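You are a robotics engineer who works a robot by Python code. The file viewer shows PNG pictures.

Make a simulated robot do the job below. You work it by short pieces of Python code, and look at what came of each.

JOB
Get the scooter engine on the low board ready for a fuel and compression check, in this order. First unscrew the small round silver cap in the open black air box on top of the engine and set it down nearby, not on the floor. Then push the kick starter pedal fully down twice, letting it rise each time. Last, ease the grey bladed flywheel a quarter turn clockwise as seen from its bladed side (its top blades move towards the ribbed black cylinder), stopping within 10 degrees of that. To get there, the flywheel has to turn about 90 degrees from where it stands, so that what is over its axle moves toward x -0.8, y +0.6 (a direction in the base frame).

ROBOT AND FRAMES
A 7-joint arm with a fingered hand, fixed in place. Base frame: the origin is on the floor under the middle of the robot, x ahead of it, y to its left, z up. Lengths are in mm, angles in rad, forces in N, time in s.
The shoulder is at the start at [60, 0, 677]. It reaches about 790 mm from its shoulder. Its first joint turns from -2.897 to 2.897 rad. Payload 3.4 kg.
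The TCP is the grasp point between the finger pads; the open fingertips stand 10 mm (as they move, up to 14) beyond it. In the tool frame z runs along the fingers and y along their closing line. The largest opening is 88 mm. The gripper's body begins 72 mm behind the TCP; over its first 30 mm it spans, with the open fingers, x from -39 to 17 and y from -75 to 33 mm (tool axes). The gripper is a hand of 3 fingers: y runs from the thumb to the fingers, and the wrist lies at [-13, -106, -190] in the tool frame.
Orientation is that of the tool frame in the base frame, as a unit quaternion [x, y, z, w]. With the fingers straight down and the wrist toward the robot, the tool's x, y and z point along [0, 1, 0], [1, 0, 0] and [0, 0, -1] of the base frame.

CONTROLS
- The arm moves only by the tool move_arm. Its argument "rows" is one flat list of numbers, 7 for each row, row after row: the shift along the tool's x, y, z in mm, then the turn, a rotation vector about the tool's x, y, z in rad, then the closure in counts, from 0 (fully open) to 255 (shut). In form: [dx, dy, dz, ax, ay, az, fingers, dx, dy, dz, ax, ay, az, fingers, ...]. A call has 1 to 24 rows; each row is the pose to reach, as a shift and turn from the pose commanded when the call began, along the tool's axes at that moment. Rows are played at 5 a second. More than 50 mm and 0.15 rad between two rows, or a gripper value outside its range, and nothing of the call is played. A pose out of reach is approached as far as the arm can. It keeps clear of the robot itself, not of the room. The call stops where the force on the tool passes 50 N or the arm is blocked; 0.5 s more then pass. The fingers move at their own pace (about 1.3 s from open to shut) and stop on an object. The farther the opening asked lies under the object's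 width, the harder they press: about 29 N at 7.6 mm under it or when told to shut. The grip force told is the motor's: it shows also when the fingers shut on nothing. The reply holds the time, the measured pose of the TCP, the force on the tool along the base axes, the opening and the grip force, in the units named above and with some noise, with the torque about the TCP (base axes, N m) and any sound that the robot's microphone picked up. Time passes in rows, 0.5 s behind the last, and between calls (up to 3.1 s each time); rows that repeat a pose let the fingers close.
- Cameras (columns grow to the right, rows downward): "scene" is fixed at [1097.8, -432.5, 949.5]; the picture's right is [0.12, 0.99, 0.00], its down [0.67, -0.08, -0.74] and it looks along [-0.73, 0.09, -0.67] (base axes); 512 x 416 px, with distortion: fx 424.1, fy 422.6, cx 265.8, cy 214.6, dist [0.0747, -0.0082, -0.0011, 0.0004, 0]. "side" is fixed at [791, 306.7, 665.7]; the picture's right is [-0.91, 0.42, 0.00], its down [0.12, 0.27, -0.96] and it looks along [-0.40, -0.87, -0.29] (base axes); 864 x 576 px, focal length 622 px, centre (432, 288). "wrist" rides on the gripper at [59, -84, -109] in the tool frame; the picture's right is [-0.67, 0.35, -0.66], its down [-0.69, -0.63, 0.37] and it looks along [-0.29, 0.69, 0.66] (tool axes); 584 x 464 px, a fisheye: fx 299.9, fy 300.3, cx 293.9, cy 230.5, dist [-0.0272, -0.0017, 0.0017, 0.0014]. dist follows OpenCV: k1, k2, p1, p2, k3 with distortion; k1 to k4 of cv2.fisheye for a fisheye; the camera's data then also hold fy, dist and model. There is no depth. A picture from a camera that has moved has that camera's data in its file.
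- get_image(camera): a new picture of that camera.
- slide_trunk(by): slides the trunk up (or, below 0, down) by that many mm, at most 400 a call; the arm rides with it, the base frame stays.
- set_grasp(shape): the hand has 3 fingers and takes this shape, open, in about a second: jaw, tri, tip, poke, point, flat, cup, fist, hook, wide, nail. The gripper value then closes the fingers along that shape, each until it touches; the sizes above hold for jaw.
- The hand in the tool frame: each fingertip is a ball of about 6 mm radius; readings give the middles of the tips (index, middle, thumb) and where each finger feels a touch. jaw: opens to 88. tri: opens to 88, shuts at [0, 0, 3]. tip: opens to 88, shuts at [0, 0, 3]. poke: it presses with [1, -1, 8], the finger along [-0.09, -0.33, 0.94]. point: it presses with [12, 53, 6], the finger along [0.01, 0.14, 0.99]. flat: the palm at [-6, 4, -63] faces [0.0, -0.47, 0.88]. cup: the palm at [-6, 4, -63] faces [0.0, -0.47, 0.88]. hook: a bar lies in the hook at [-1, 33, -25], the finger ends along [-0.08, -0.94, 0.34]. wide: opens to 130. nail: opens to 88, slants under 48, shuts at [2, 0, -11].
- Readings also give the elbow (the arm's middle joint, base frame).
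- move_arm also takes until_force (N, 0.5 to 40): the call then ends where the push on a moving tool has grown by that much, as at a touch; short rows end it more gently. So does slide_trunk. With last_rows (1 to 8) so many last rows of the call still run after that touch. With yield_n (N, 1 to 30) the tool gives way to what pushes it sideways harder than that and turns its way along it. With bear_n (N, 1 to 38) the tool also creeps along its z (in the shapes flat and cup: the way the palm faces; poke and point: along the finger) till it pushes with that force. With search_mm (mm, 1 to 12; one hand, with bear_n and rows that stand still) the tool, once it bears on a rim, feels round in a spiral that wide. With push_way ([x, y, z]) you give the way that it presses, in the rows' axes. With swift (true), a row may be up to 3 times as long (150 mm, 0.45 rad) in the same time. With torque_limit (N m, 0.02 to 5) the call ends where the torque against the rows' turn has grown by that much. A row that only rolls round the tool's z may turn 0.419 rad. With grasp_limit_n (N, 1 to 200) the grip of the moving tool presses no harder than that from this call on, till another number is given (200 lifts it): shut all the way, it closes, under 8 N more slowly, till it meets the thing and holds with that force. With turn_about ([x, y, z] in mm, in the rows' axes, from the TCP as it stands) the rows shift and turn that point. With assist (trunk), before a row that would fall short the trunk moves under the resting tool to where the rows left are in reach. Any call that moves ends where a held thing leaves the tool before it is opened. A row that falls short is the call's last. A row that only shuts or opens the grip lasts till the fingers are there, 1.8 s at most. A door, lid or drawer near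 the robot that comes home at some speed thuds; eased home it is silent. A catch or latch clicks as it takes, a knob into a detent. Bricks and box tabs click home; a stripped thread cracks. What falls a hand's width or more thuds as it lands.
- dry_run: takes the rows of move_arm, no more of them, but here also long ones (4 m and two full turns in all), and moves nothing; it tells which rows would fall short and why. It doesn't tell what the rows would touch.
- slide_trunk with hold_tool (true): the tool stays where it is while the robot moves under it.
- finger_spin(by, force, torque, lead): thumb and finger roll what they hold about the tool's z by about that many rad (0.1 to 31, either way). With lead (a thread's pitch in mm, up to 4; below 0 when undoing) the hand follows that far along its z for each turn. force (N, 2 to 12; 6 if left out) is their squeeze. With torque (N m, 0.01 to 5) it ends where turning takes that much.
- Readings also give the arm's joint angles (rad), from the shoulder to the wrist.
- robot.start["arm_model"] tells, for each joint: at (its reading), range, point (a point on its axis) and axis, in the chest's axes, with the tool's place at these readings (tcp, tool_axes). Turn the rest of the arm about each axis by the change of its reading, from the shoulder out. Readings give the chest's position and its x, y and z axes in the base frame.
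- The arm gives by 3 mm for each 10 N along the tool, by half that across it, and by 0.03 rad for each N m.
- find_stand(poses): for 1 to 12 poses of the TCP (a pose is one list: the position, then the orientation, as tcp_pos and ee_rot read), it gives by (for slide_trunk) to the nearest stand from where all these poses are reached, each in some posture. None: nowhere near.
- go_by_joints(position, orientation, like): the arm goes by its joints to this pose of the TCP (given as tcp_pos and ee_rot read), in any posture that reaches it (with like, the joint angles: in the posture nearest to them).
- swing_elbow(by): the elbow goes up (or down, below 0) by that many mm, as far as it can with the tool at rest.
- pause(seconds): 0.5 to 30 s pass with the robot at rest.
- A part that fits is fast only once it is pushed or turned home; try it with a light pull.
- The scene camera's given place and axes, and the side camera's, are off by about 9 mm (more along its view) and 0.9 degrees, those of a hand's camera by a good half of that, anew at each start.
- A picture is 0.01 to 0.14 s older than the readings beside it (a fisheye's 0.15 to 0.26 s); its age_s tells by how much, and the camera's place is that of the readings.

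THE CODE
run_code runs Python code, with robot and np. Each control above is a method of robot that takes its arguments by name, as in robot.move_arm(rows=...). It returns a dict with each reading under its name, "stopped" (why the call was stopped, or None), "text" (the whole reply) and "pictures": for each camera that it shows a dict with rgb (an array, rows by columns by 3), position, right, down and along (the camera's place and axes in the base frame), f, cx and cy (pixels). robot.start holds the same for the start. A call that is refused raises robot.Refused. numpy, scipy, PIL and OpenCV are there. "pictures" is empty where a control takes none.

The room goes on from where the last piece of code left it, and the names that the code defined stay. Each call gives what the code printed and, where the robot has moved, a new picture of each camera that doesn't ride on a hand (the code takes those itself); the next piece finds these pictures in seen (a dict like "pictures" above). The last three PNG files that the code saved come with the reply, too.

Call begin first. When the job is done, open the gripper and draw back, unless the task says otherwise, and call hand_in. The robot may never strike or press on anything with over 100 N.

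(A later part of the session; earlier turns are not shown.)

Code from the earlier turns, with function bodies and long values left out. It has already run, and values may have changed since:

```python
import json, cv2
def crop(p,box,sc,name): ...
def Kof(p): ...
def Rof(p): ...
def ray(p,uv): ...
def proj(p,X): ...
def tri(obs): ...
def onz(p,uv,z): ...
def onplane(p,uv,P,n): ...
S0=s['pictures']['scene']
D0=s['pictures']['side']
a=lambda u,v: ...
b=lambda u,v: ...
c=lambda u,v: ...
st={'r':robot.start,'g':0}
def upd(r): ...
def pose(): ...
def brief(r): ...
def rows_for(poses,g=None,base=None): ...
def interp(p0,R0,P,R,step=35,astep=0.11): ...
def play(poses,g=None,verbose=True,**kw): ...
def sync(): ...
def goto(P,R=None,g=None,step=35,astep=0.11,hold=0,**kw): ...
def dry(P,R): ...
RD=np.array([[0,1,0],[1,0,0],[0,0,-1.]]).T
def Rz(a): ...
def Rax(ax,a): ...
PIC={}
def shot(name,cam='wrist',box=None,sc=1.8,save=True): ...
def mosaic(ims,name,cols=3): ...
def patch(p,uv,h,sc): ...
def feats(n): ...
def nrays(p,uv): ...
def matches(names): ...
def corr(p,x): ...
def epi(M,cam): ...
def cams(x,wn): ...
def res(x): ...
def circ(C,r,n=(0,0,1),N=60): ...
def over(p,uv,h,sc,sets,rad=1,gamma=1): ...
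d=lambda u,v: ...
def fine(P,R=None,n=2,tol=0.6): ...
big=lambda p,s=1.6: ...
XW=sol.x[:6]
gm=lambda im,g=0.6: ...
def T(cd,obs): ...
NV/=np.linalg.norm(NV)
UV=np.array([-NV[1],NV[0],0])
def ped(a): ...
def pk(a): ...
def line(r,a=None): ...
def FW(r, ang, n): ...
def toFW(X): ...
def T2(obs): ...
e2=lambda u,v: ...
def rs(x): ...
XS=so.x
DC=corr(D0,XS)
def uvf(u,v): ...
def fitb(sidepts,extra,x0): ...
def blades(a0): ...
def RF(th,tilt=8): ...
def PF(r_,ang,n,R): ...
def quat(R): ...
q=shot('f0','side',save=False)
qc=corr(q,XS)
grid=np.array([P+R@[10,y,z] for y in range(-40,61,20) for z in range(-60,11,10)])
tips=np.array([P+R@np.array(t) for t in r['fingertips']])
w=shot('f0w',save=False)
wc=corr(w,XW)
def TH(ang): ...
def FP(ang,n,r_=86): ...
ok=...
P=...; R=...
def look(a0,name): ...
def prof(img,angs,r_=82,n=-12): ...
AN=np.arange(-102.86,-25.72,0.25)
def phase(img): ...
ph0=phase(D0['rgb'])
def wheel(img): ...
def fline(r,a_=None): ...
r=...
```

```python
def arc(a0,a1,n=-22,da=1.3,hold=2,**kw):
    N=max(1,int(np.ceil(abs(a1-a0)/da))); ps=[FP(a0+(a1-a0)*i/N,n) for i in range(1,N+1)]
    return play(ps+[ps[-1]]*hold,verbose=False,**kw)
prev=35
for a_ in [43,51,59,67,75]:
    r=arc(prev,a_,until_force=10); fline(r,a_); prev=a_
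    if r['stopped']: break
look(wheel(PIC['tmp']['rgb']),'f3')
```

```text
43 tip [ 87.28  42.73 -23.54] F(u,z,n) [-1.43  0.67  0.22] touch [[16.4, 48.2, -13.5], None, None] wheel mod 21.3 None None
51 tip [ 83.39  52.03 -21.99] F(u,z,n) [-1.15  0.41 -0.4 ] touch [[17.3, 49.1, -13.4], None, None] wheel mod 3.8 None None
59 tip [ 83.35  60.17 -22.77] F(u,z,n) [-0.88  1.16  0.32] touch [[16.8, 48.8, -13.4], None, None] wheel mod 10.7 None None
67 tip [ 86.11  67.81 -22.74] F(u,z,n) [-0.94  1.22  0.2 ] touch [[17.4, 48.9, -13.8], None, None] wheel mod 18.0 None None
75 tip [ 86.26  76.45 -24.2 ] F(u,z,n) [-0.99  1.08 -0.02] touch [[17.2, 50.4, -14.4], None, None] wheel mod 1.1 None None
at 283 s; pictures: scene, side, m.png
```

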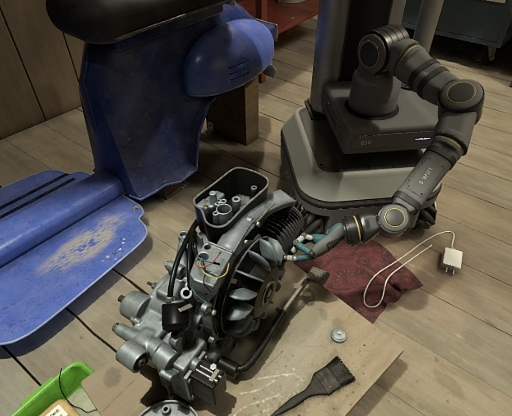

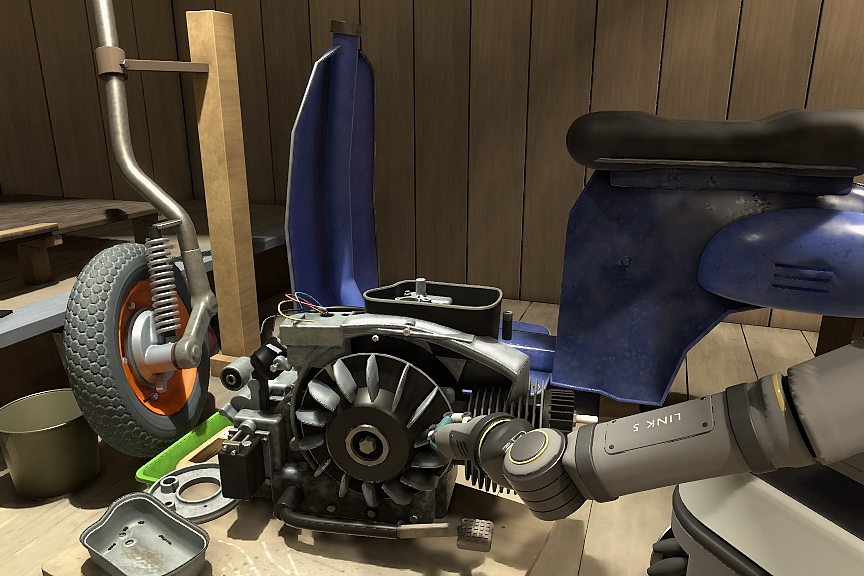

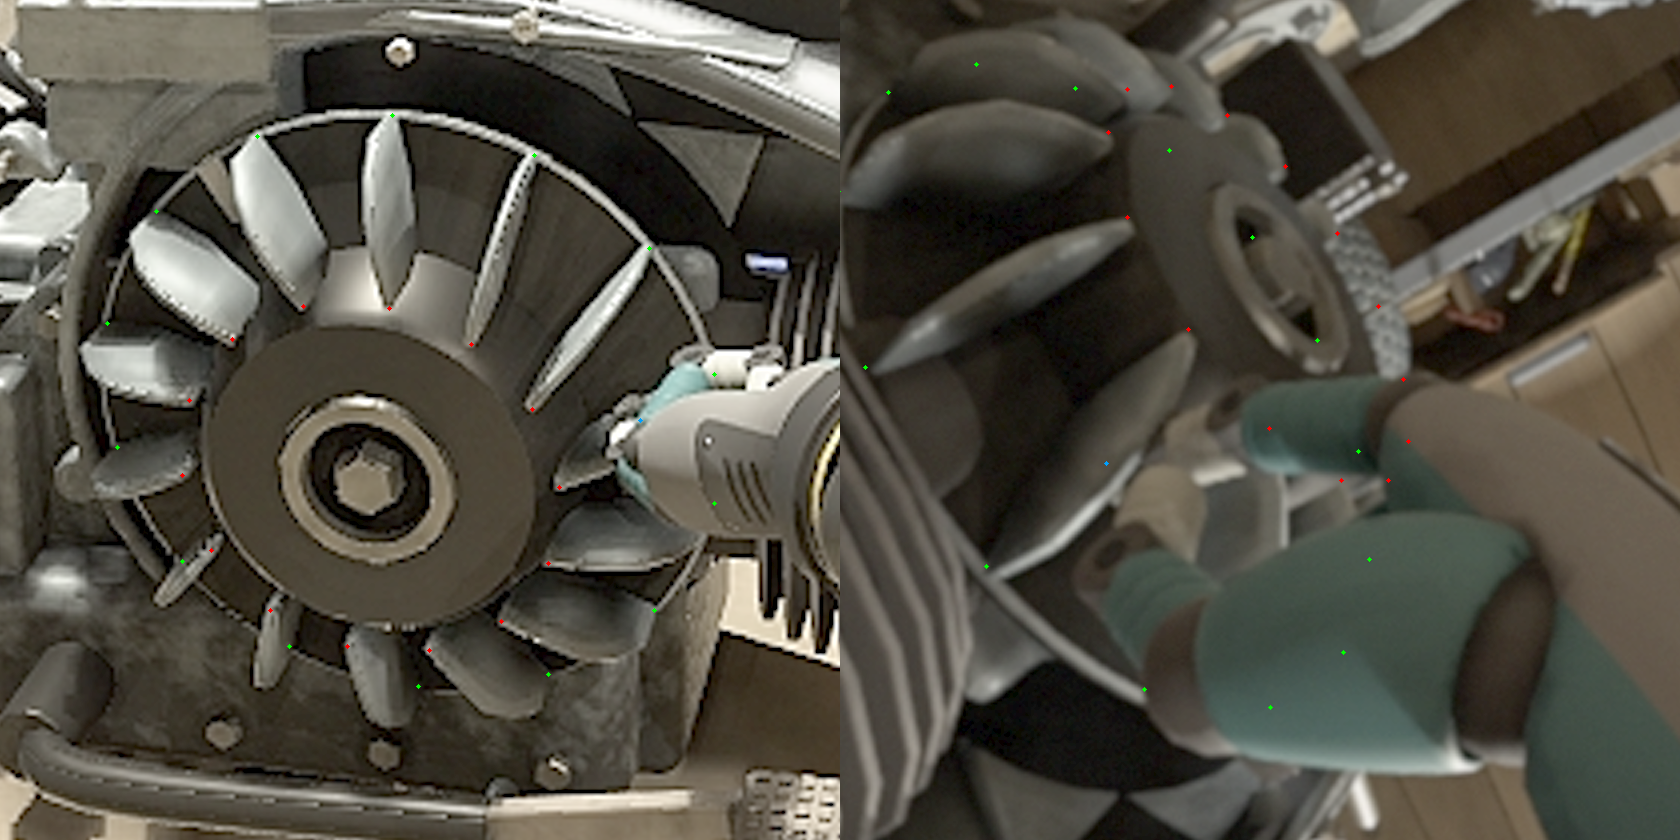

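```python
r=arc(75,69,hold=1); fline(r,69)
r=goto(*FP(69,20),step=6,hold=1,verbose=False); fline(r)
r=arc(69,16,n=20,da=6); fline(r,16)
tip=toFW(pose()[0]+pose()[1]@np.array(r['fingertips'][0]))
w=wheel(PIC['tmp']['rgb'])
if abs(w-1.1)<1.5 and abs(tip[1]-16)<3:
    r=goto(*FP(16,-22),step=5,hold=1,until_force=4,verbose=False); fline(r)
    prev=16
    if not r['stopped']:
        for a_ in [27,35,43,51,58]:
            r=arc(prev,a_,until_force=10); fline(r,a_); prev=a_
            if r['stopped']: break
look(wheel(PIC['tmp']['rgb']),'f4')
```

```text
69 tip [ 86.96  69.84 -21.62] F(u,z,n) [ 0.8   1.   -0.09] touch None wheel mod 1.2 None None
None tip [86.91 69.9  18.7 ] F(u,z,n) [-0.49 -1.3  -0.51] touch None wheel mod 1.2 None None
16 tip [85.03 16.19 18.02] F(u,z,n) [-0.16  0.26  0.24] touch None wheel mod 1.2 None None
None tip [ 84.9   17.26 -22.91] F(u,z,n) [-0.7  -0.2  -0.11] touch None wheel mod 1.2 None None
27 tip [ 85.09  26.77 -22.56] F(u,z,n) [-1.09  0.65 -0.25] touch [[14.6, 48.4, -13.1], None, None] wheel mod 4.6 None None
35 tip [ 84.81  35.1  -24.28] F(u,z,n) [-1.1   0.82  0.22] touch [[16.4, 46.7, -13.4], None, None] wheel mod 13.2 None None
43 tip [ 86.69  42.92 -24.87] F(u,z,n) [-1.21  0.47  0.34] touch [[16.0, 48.2, -15.1], None, None] wheel mod 21.3 None None
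51 tip [ 84.62  53.12 -26.53] F(u,z,n) [-0.35  0.54  0.08] touch [[16.8, 48.2, -14.1], None, None] wheel mod 3.2 None None
58 tip [ 87.23  59.78 -26.17] F(u,z,n) [-1.18  0.91  0.1 ] touch [[16.0, 47.4, -13.2], None, None] wheel mod 9.7 None None
at 302 s; pictures: scene, side, m.png
```

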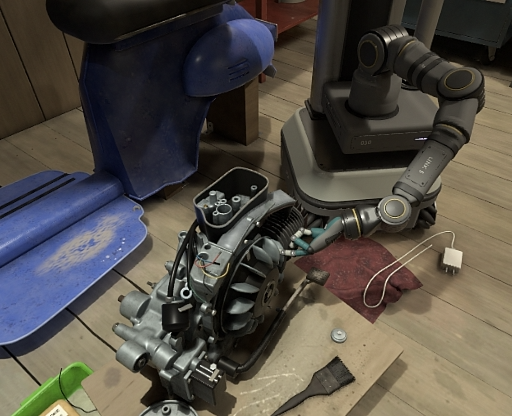

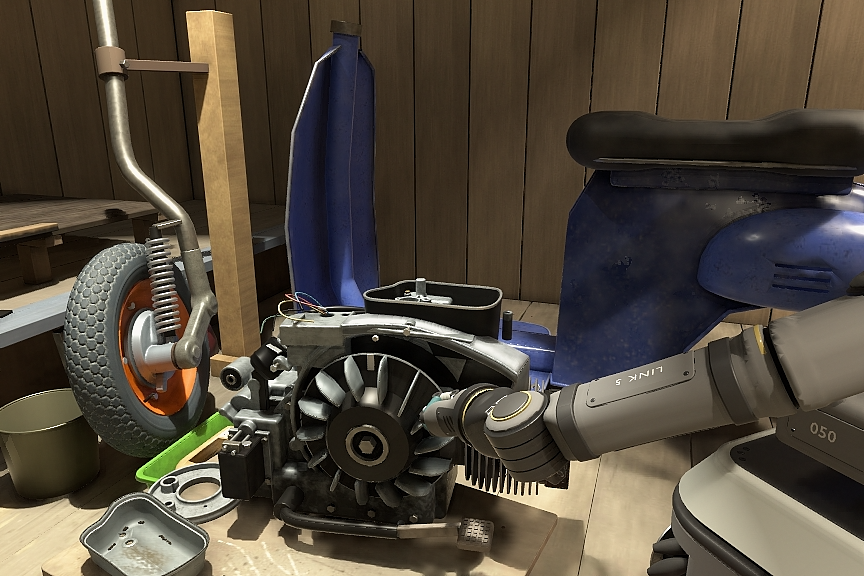

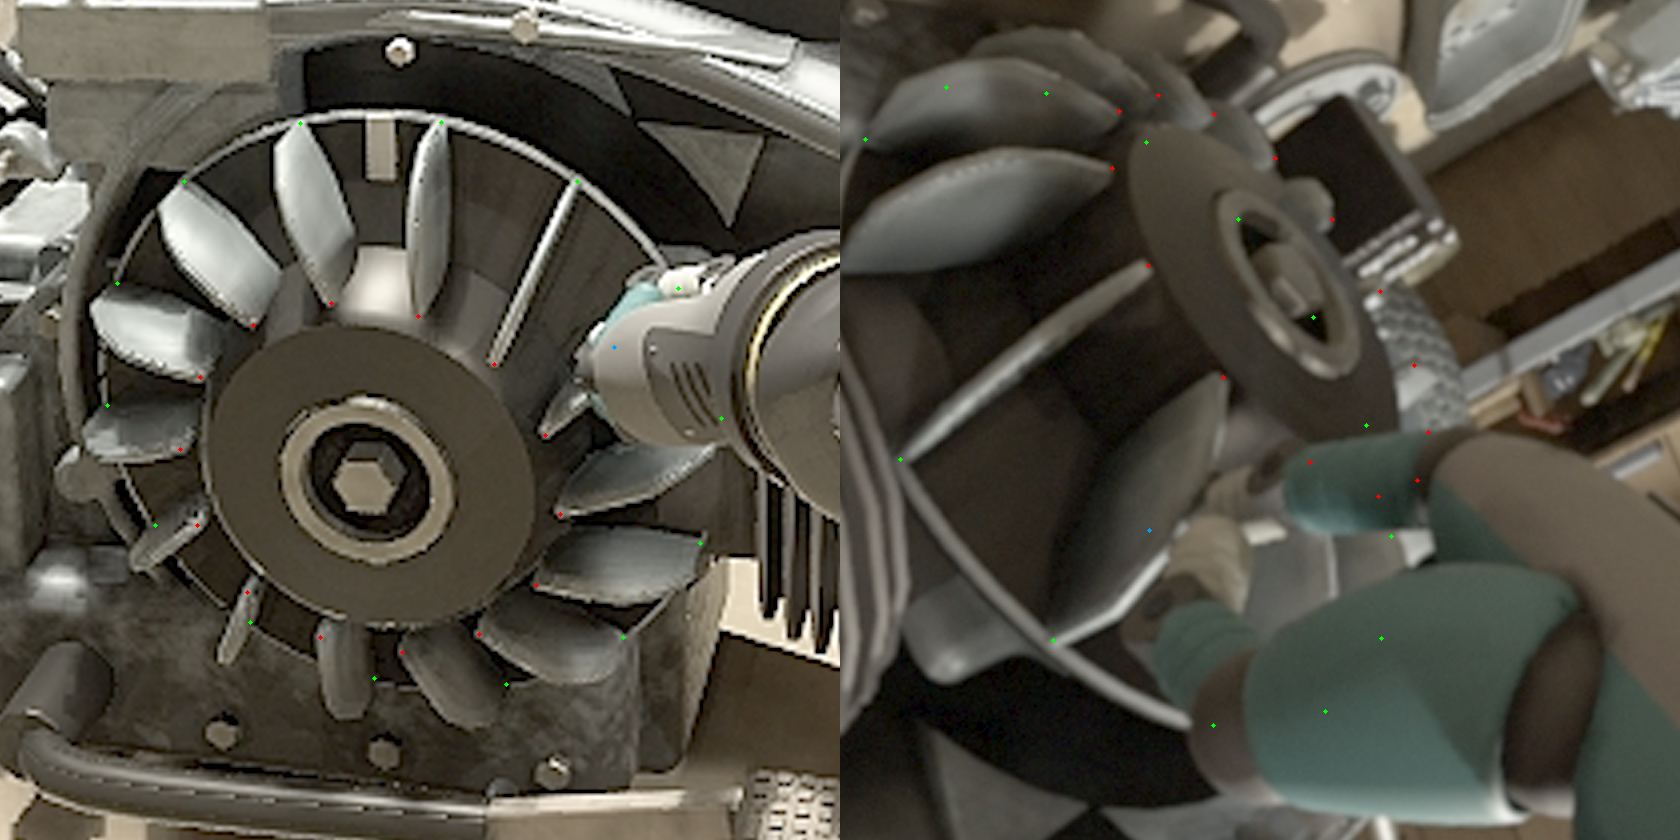

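```python
r=arc(58,62,da=0.8,until_force=10); fline(r,62)
r=arc(62,56,hold=1); fline(r,56)
r=goto(*FP(56,25),step=6,hold=1,verbose=False); fline(r)
r=goto(*FP(56,90),step=15,hold=1,verbose=False); fline(r)
look(wheel(PIC['tmp']['rgb']),'f5')
dry([470,-150,560],Rz(-30)@RD)
```

```text
62 tip [ 84.01  62.07 -21.9 ] F(u,z,n) [-0.84  1.07 -0.04] touch [[15.8, 50.0, -13.5], None, None] wheel mod 12.7 None None
56 tip [ 85.2   58.48 -25.17] F(u,z,n) [-0.03 -0.5   0.64] touch None wheel mod 12.9 None None
None tip [84.33 57.3  22.69] F(u,z,n) [ 0.49 -0.2   1.37] touch None wheel mod 12.9 None None
None tip [84.88 57.54 86.83] F(u,z,n) [-0.21  0.3  -0.46] touch None wheel mod 12.9 None None
every row is in reach
fingertips at the last pose, as now bent (base frame): [[521.0, -168.0, 560.0], [460.0, -156.0, 608.0], [499.0, -152.0, 582.0]]
at 309 s; pictures: scene, side, m.png
```

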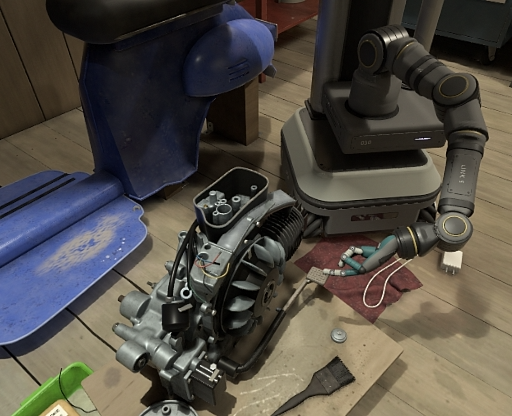

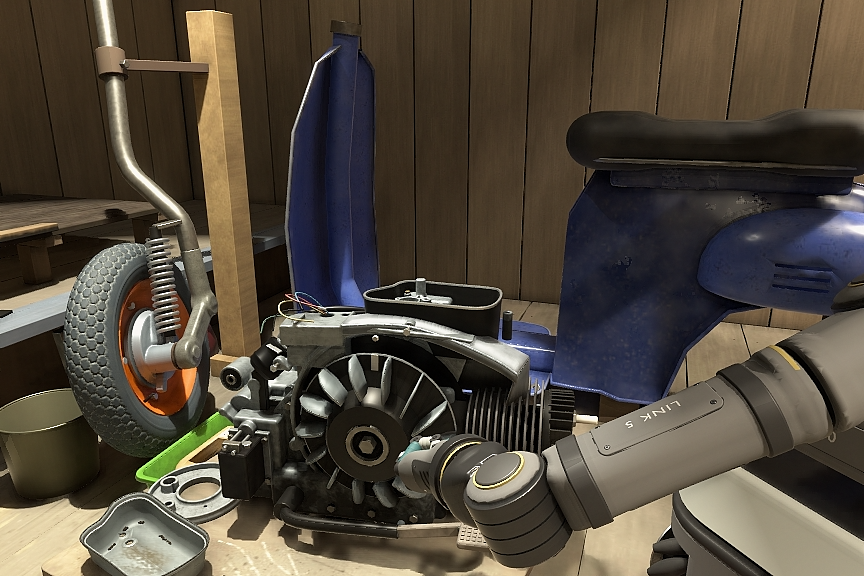

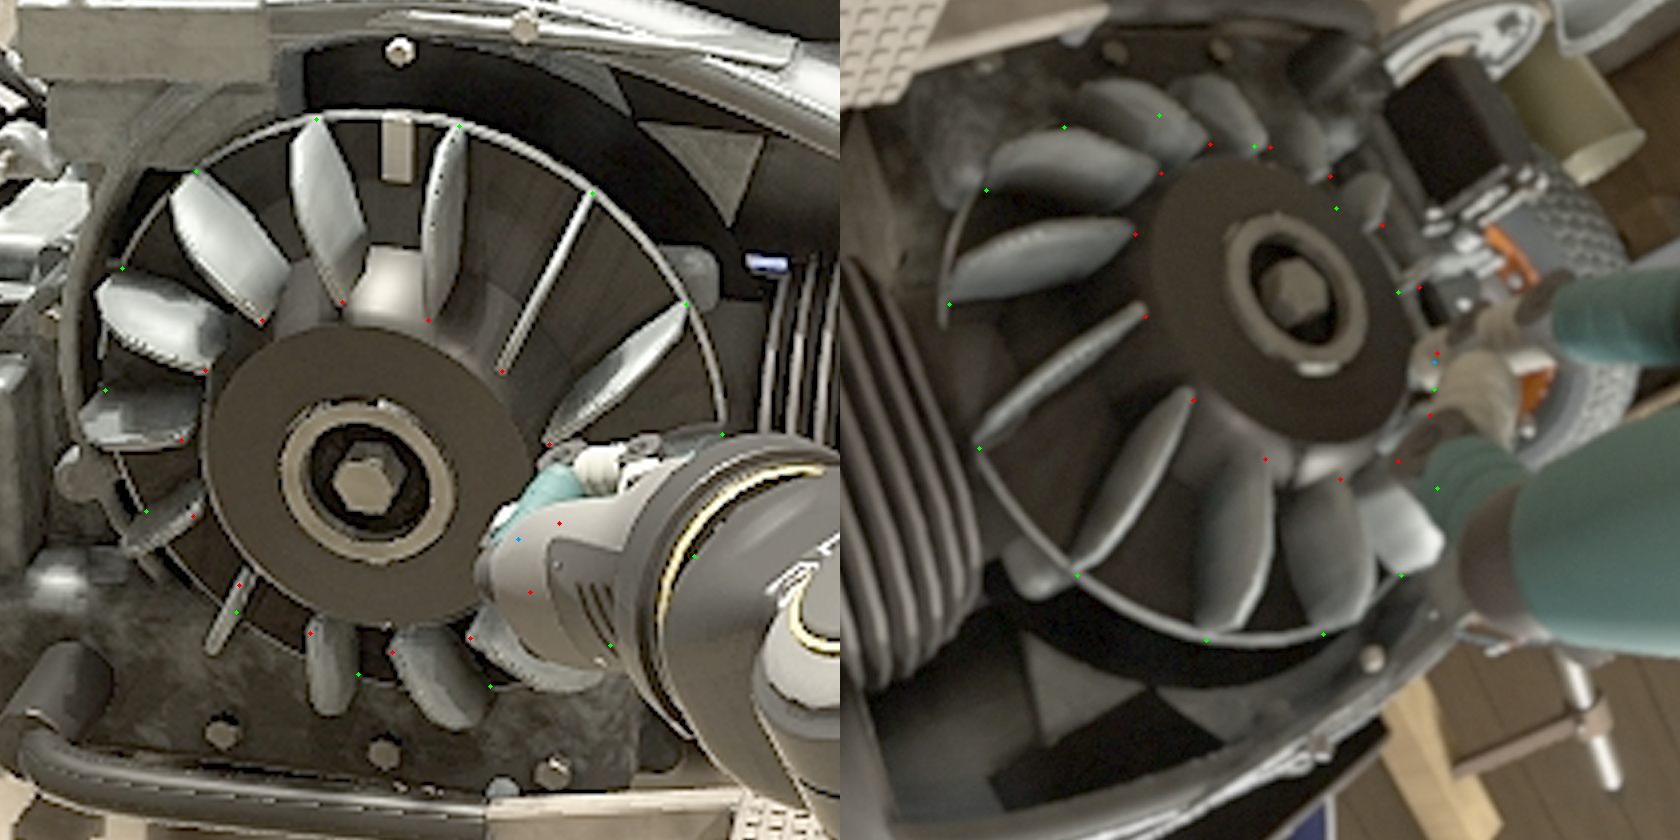

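```python
sync()
r=goto(st['cp']+40*NV+[0,0,110],st['cR'],step=25,verbose=False)
r=goto([470,-130,580],Rz(-30)@RD,step=25,astep=0.1,hold=1)
r=upd(robot.set_grasp(shape='jaw')); st['g']=0
r=upd(robot.pause(seconds=3)); brief(r)
q=shot('end_s','side',save=False); qc=shot('end_c','scene',save=False)
print('wheel total',3*360/14+wheel(q['rgb']))
mosaic([patch(D0,(390,410),165,2.6),patch(q,(390,410),165,2.6),patch(S0,(260,285),130,3.3),patch(qc,(260,285),130,3.3)],'m.png',2)
shot('end_w')
```

```text
{'stopped': None, 'time_s': 314.6, 'tcp_pos': [471.6, -129.6, 578.4], 'ee_rot': [0.866, 0.5, -0.002, -0.001], 'contact_force': [0.2, -0.6, -1.1], 'torque': [0.01, -0.02, 0.0], 'finger_gap': 0.1, 'finger_force': 0.1, 'joint angles': [-1.63, 0.197, -2.026, 1.829, 0.103, 0.764, 0.126], 'elbow': [91.7, 40.0, 789.1]}
{'stopped': None, 'time_s': 318.5, 'tcp_pos': [471.5, -129.4, 578.5], 'ee_rot': [0.866, 0.5, -0.003, -0.002], 'contact_force': [-0.6, -0.8, 0.5], 'torque': [0.0, 0.0, 0.0], 'finger_gap': 84.0, 'finger_force': 0.1, 'joint angles': [-1.628, 0.197, -2.025, 1.829, 0.101, 0.766, 0.126], 'elbow': [91.7, 40.0, 789.1]}
wheel total 90.04938460255231
at 318 s; pictures: scene, side, m.png, end_w.png
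```

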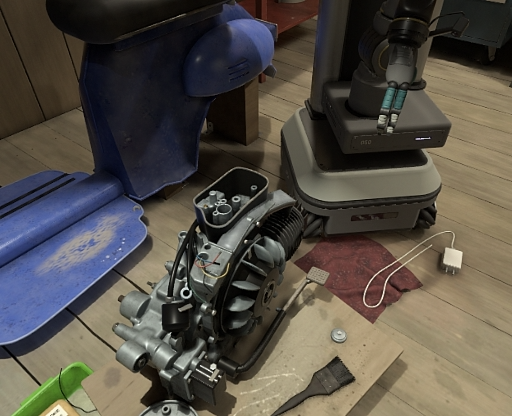

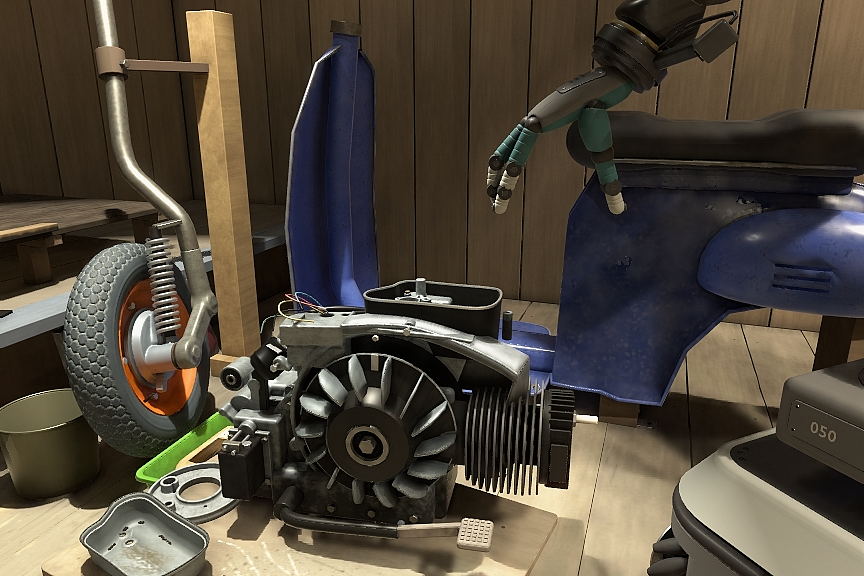

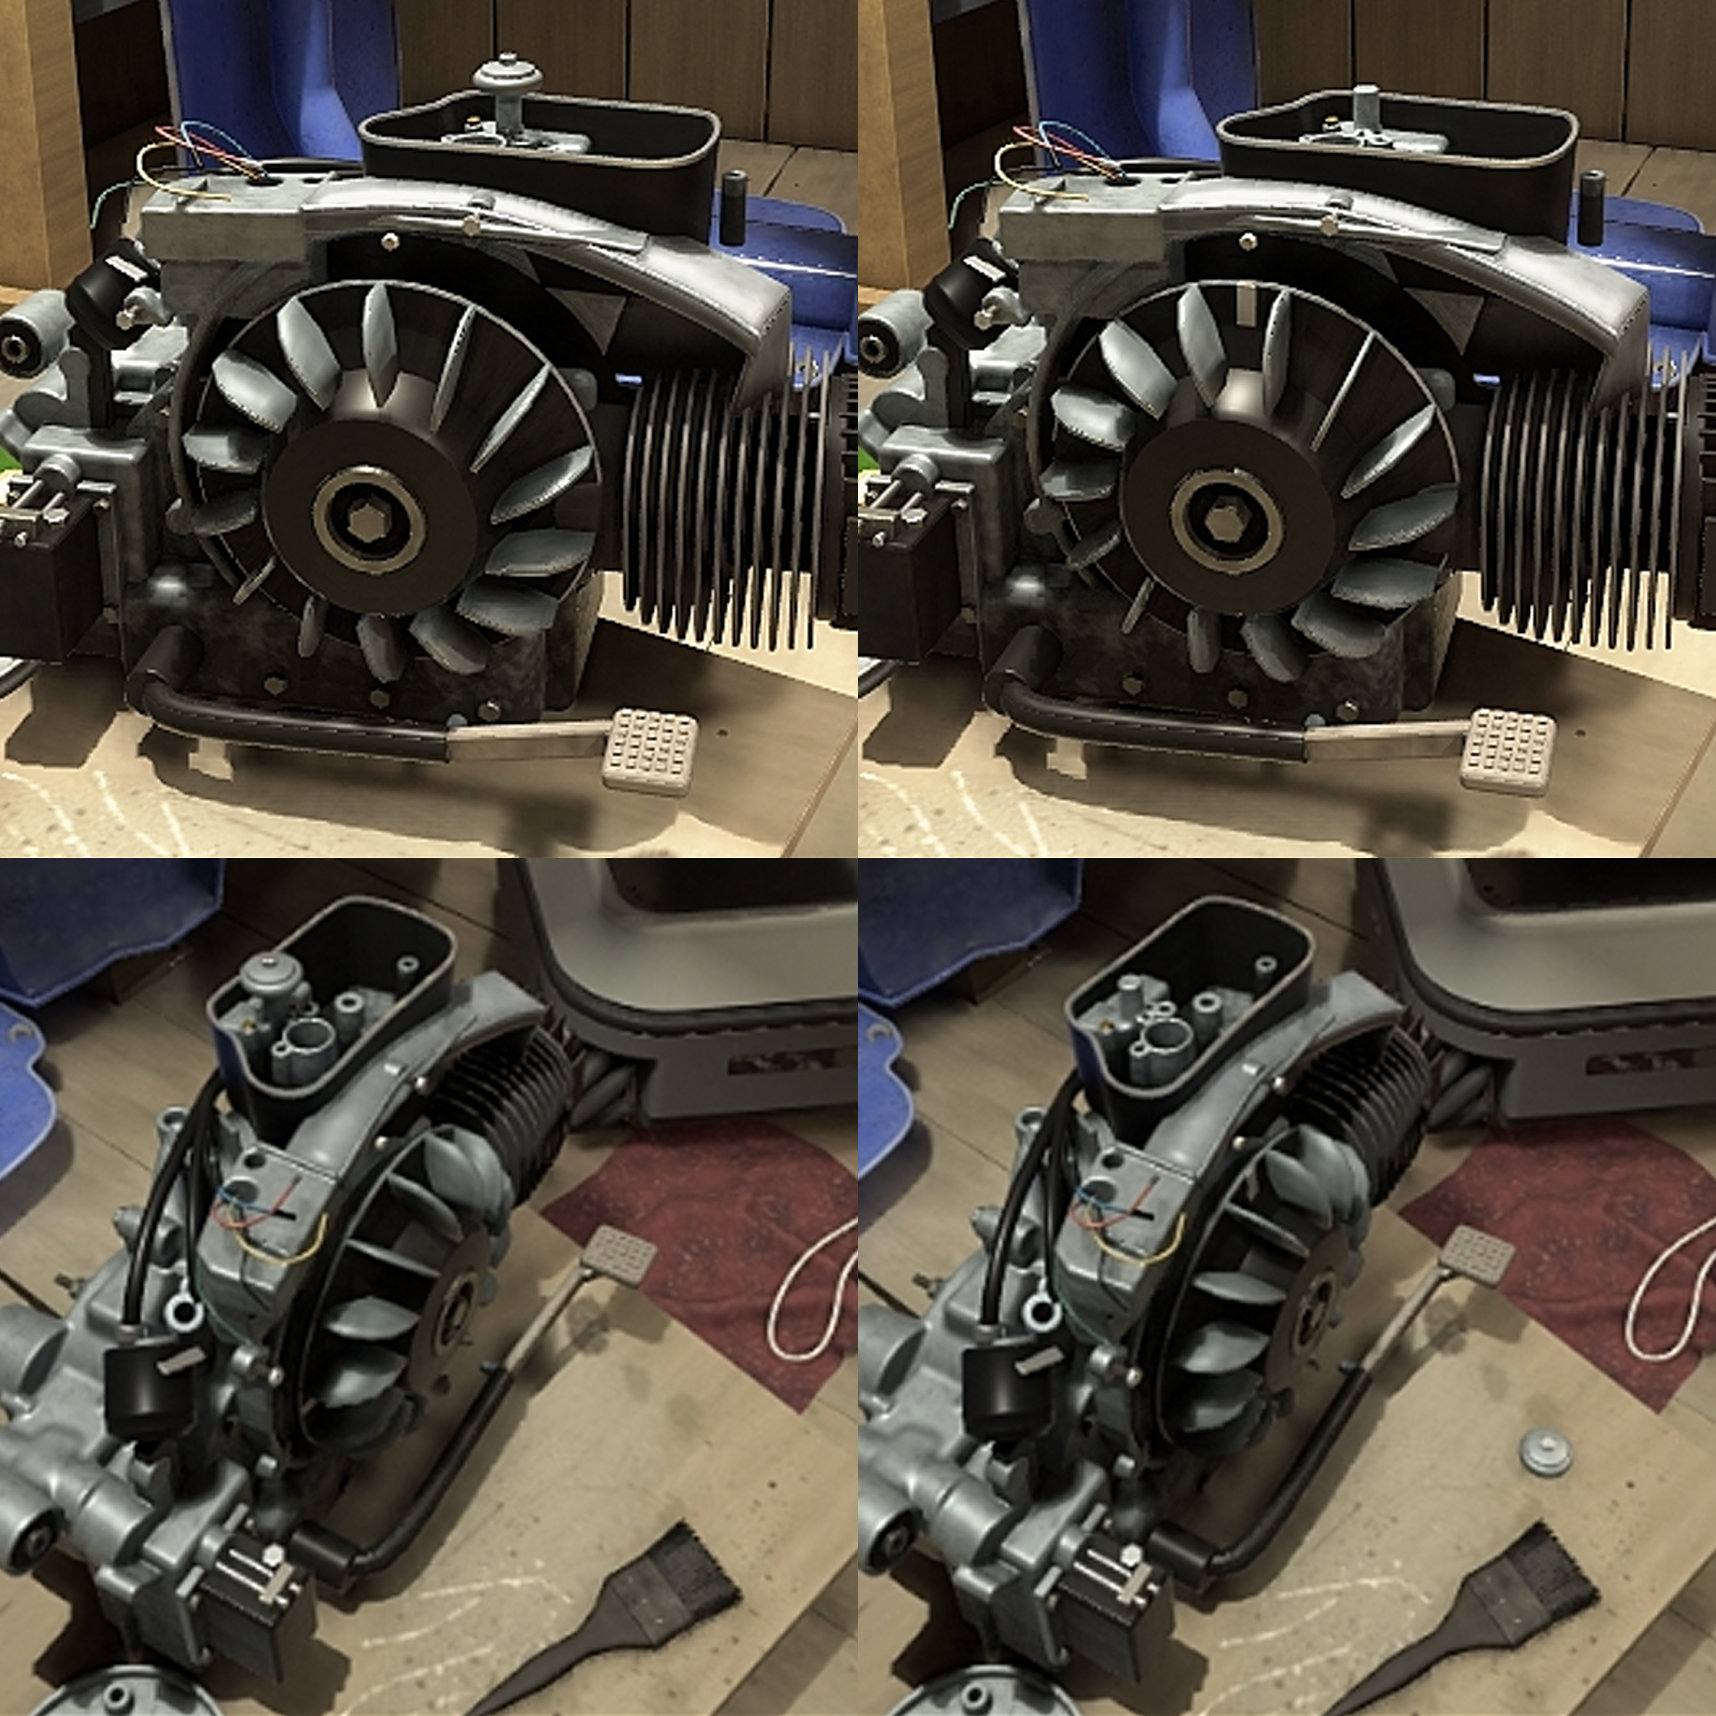

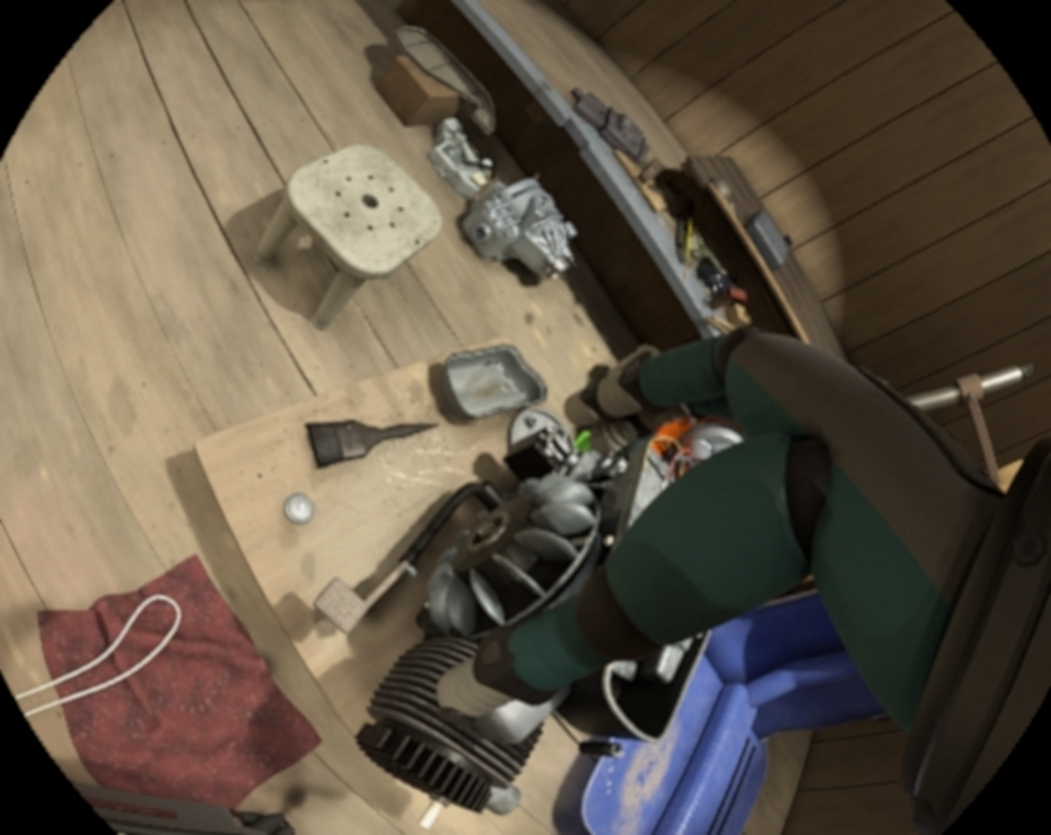

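Request:
hand_in()

```text
Handed in.
```

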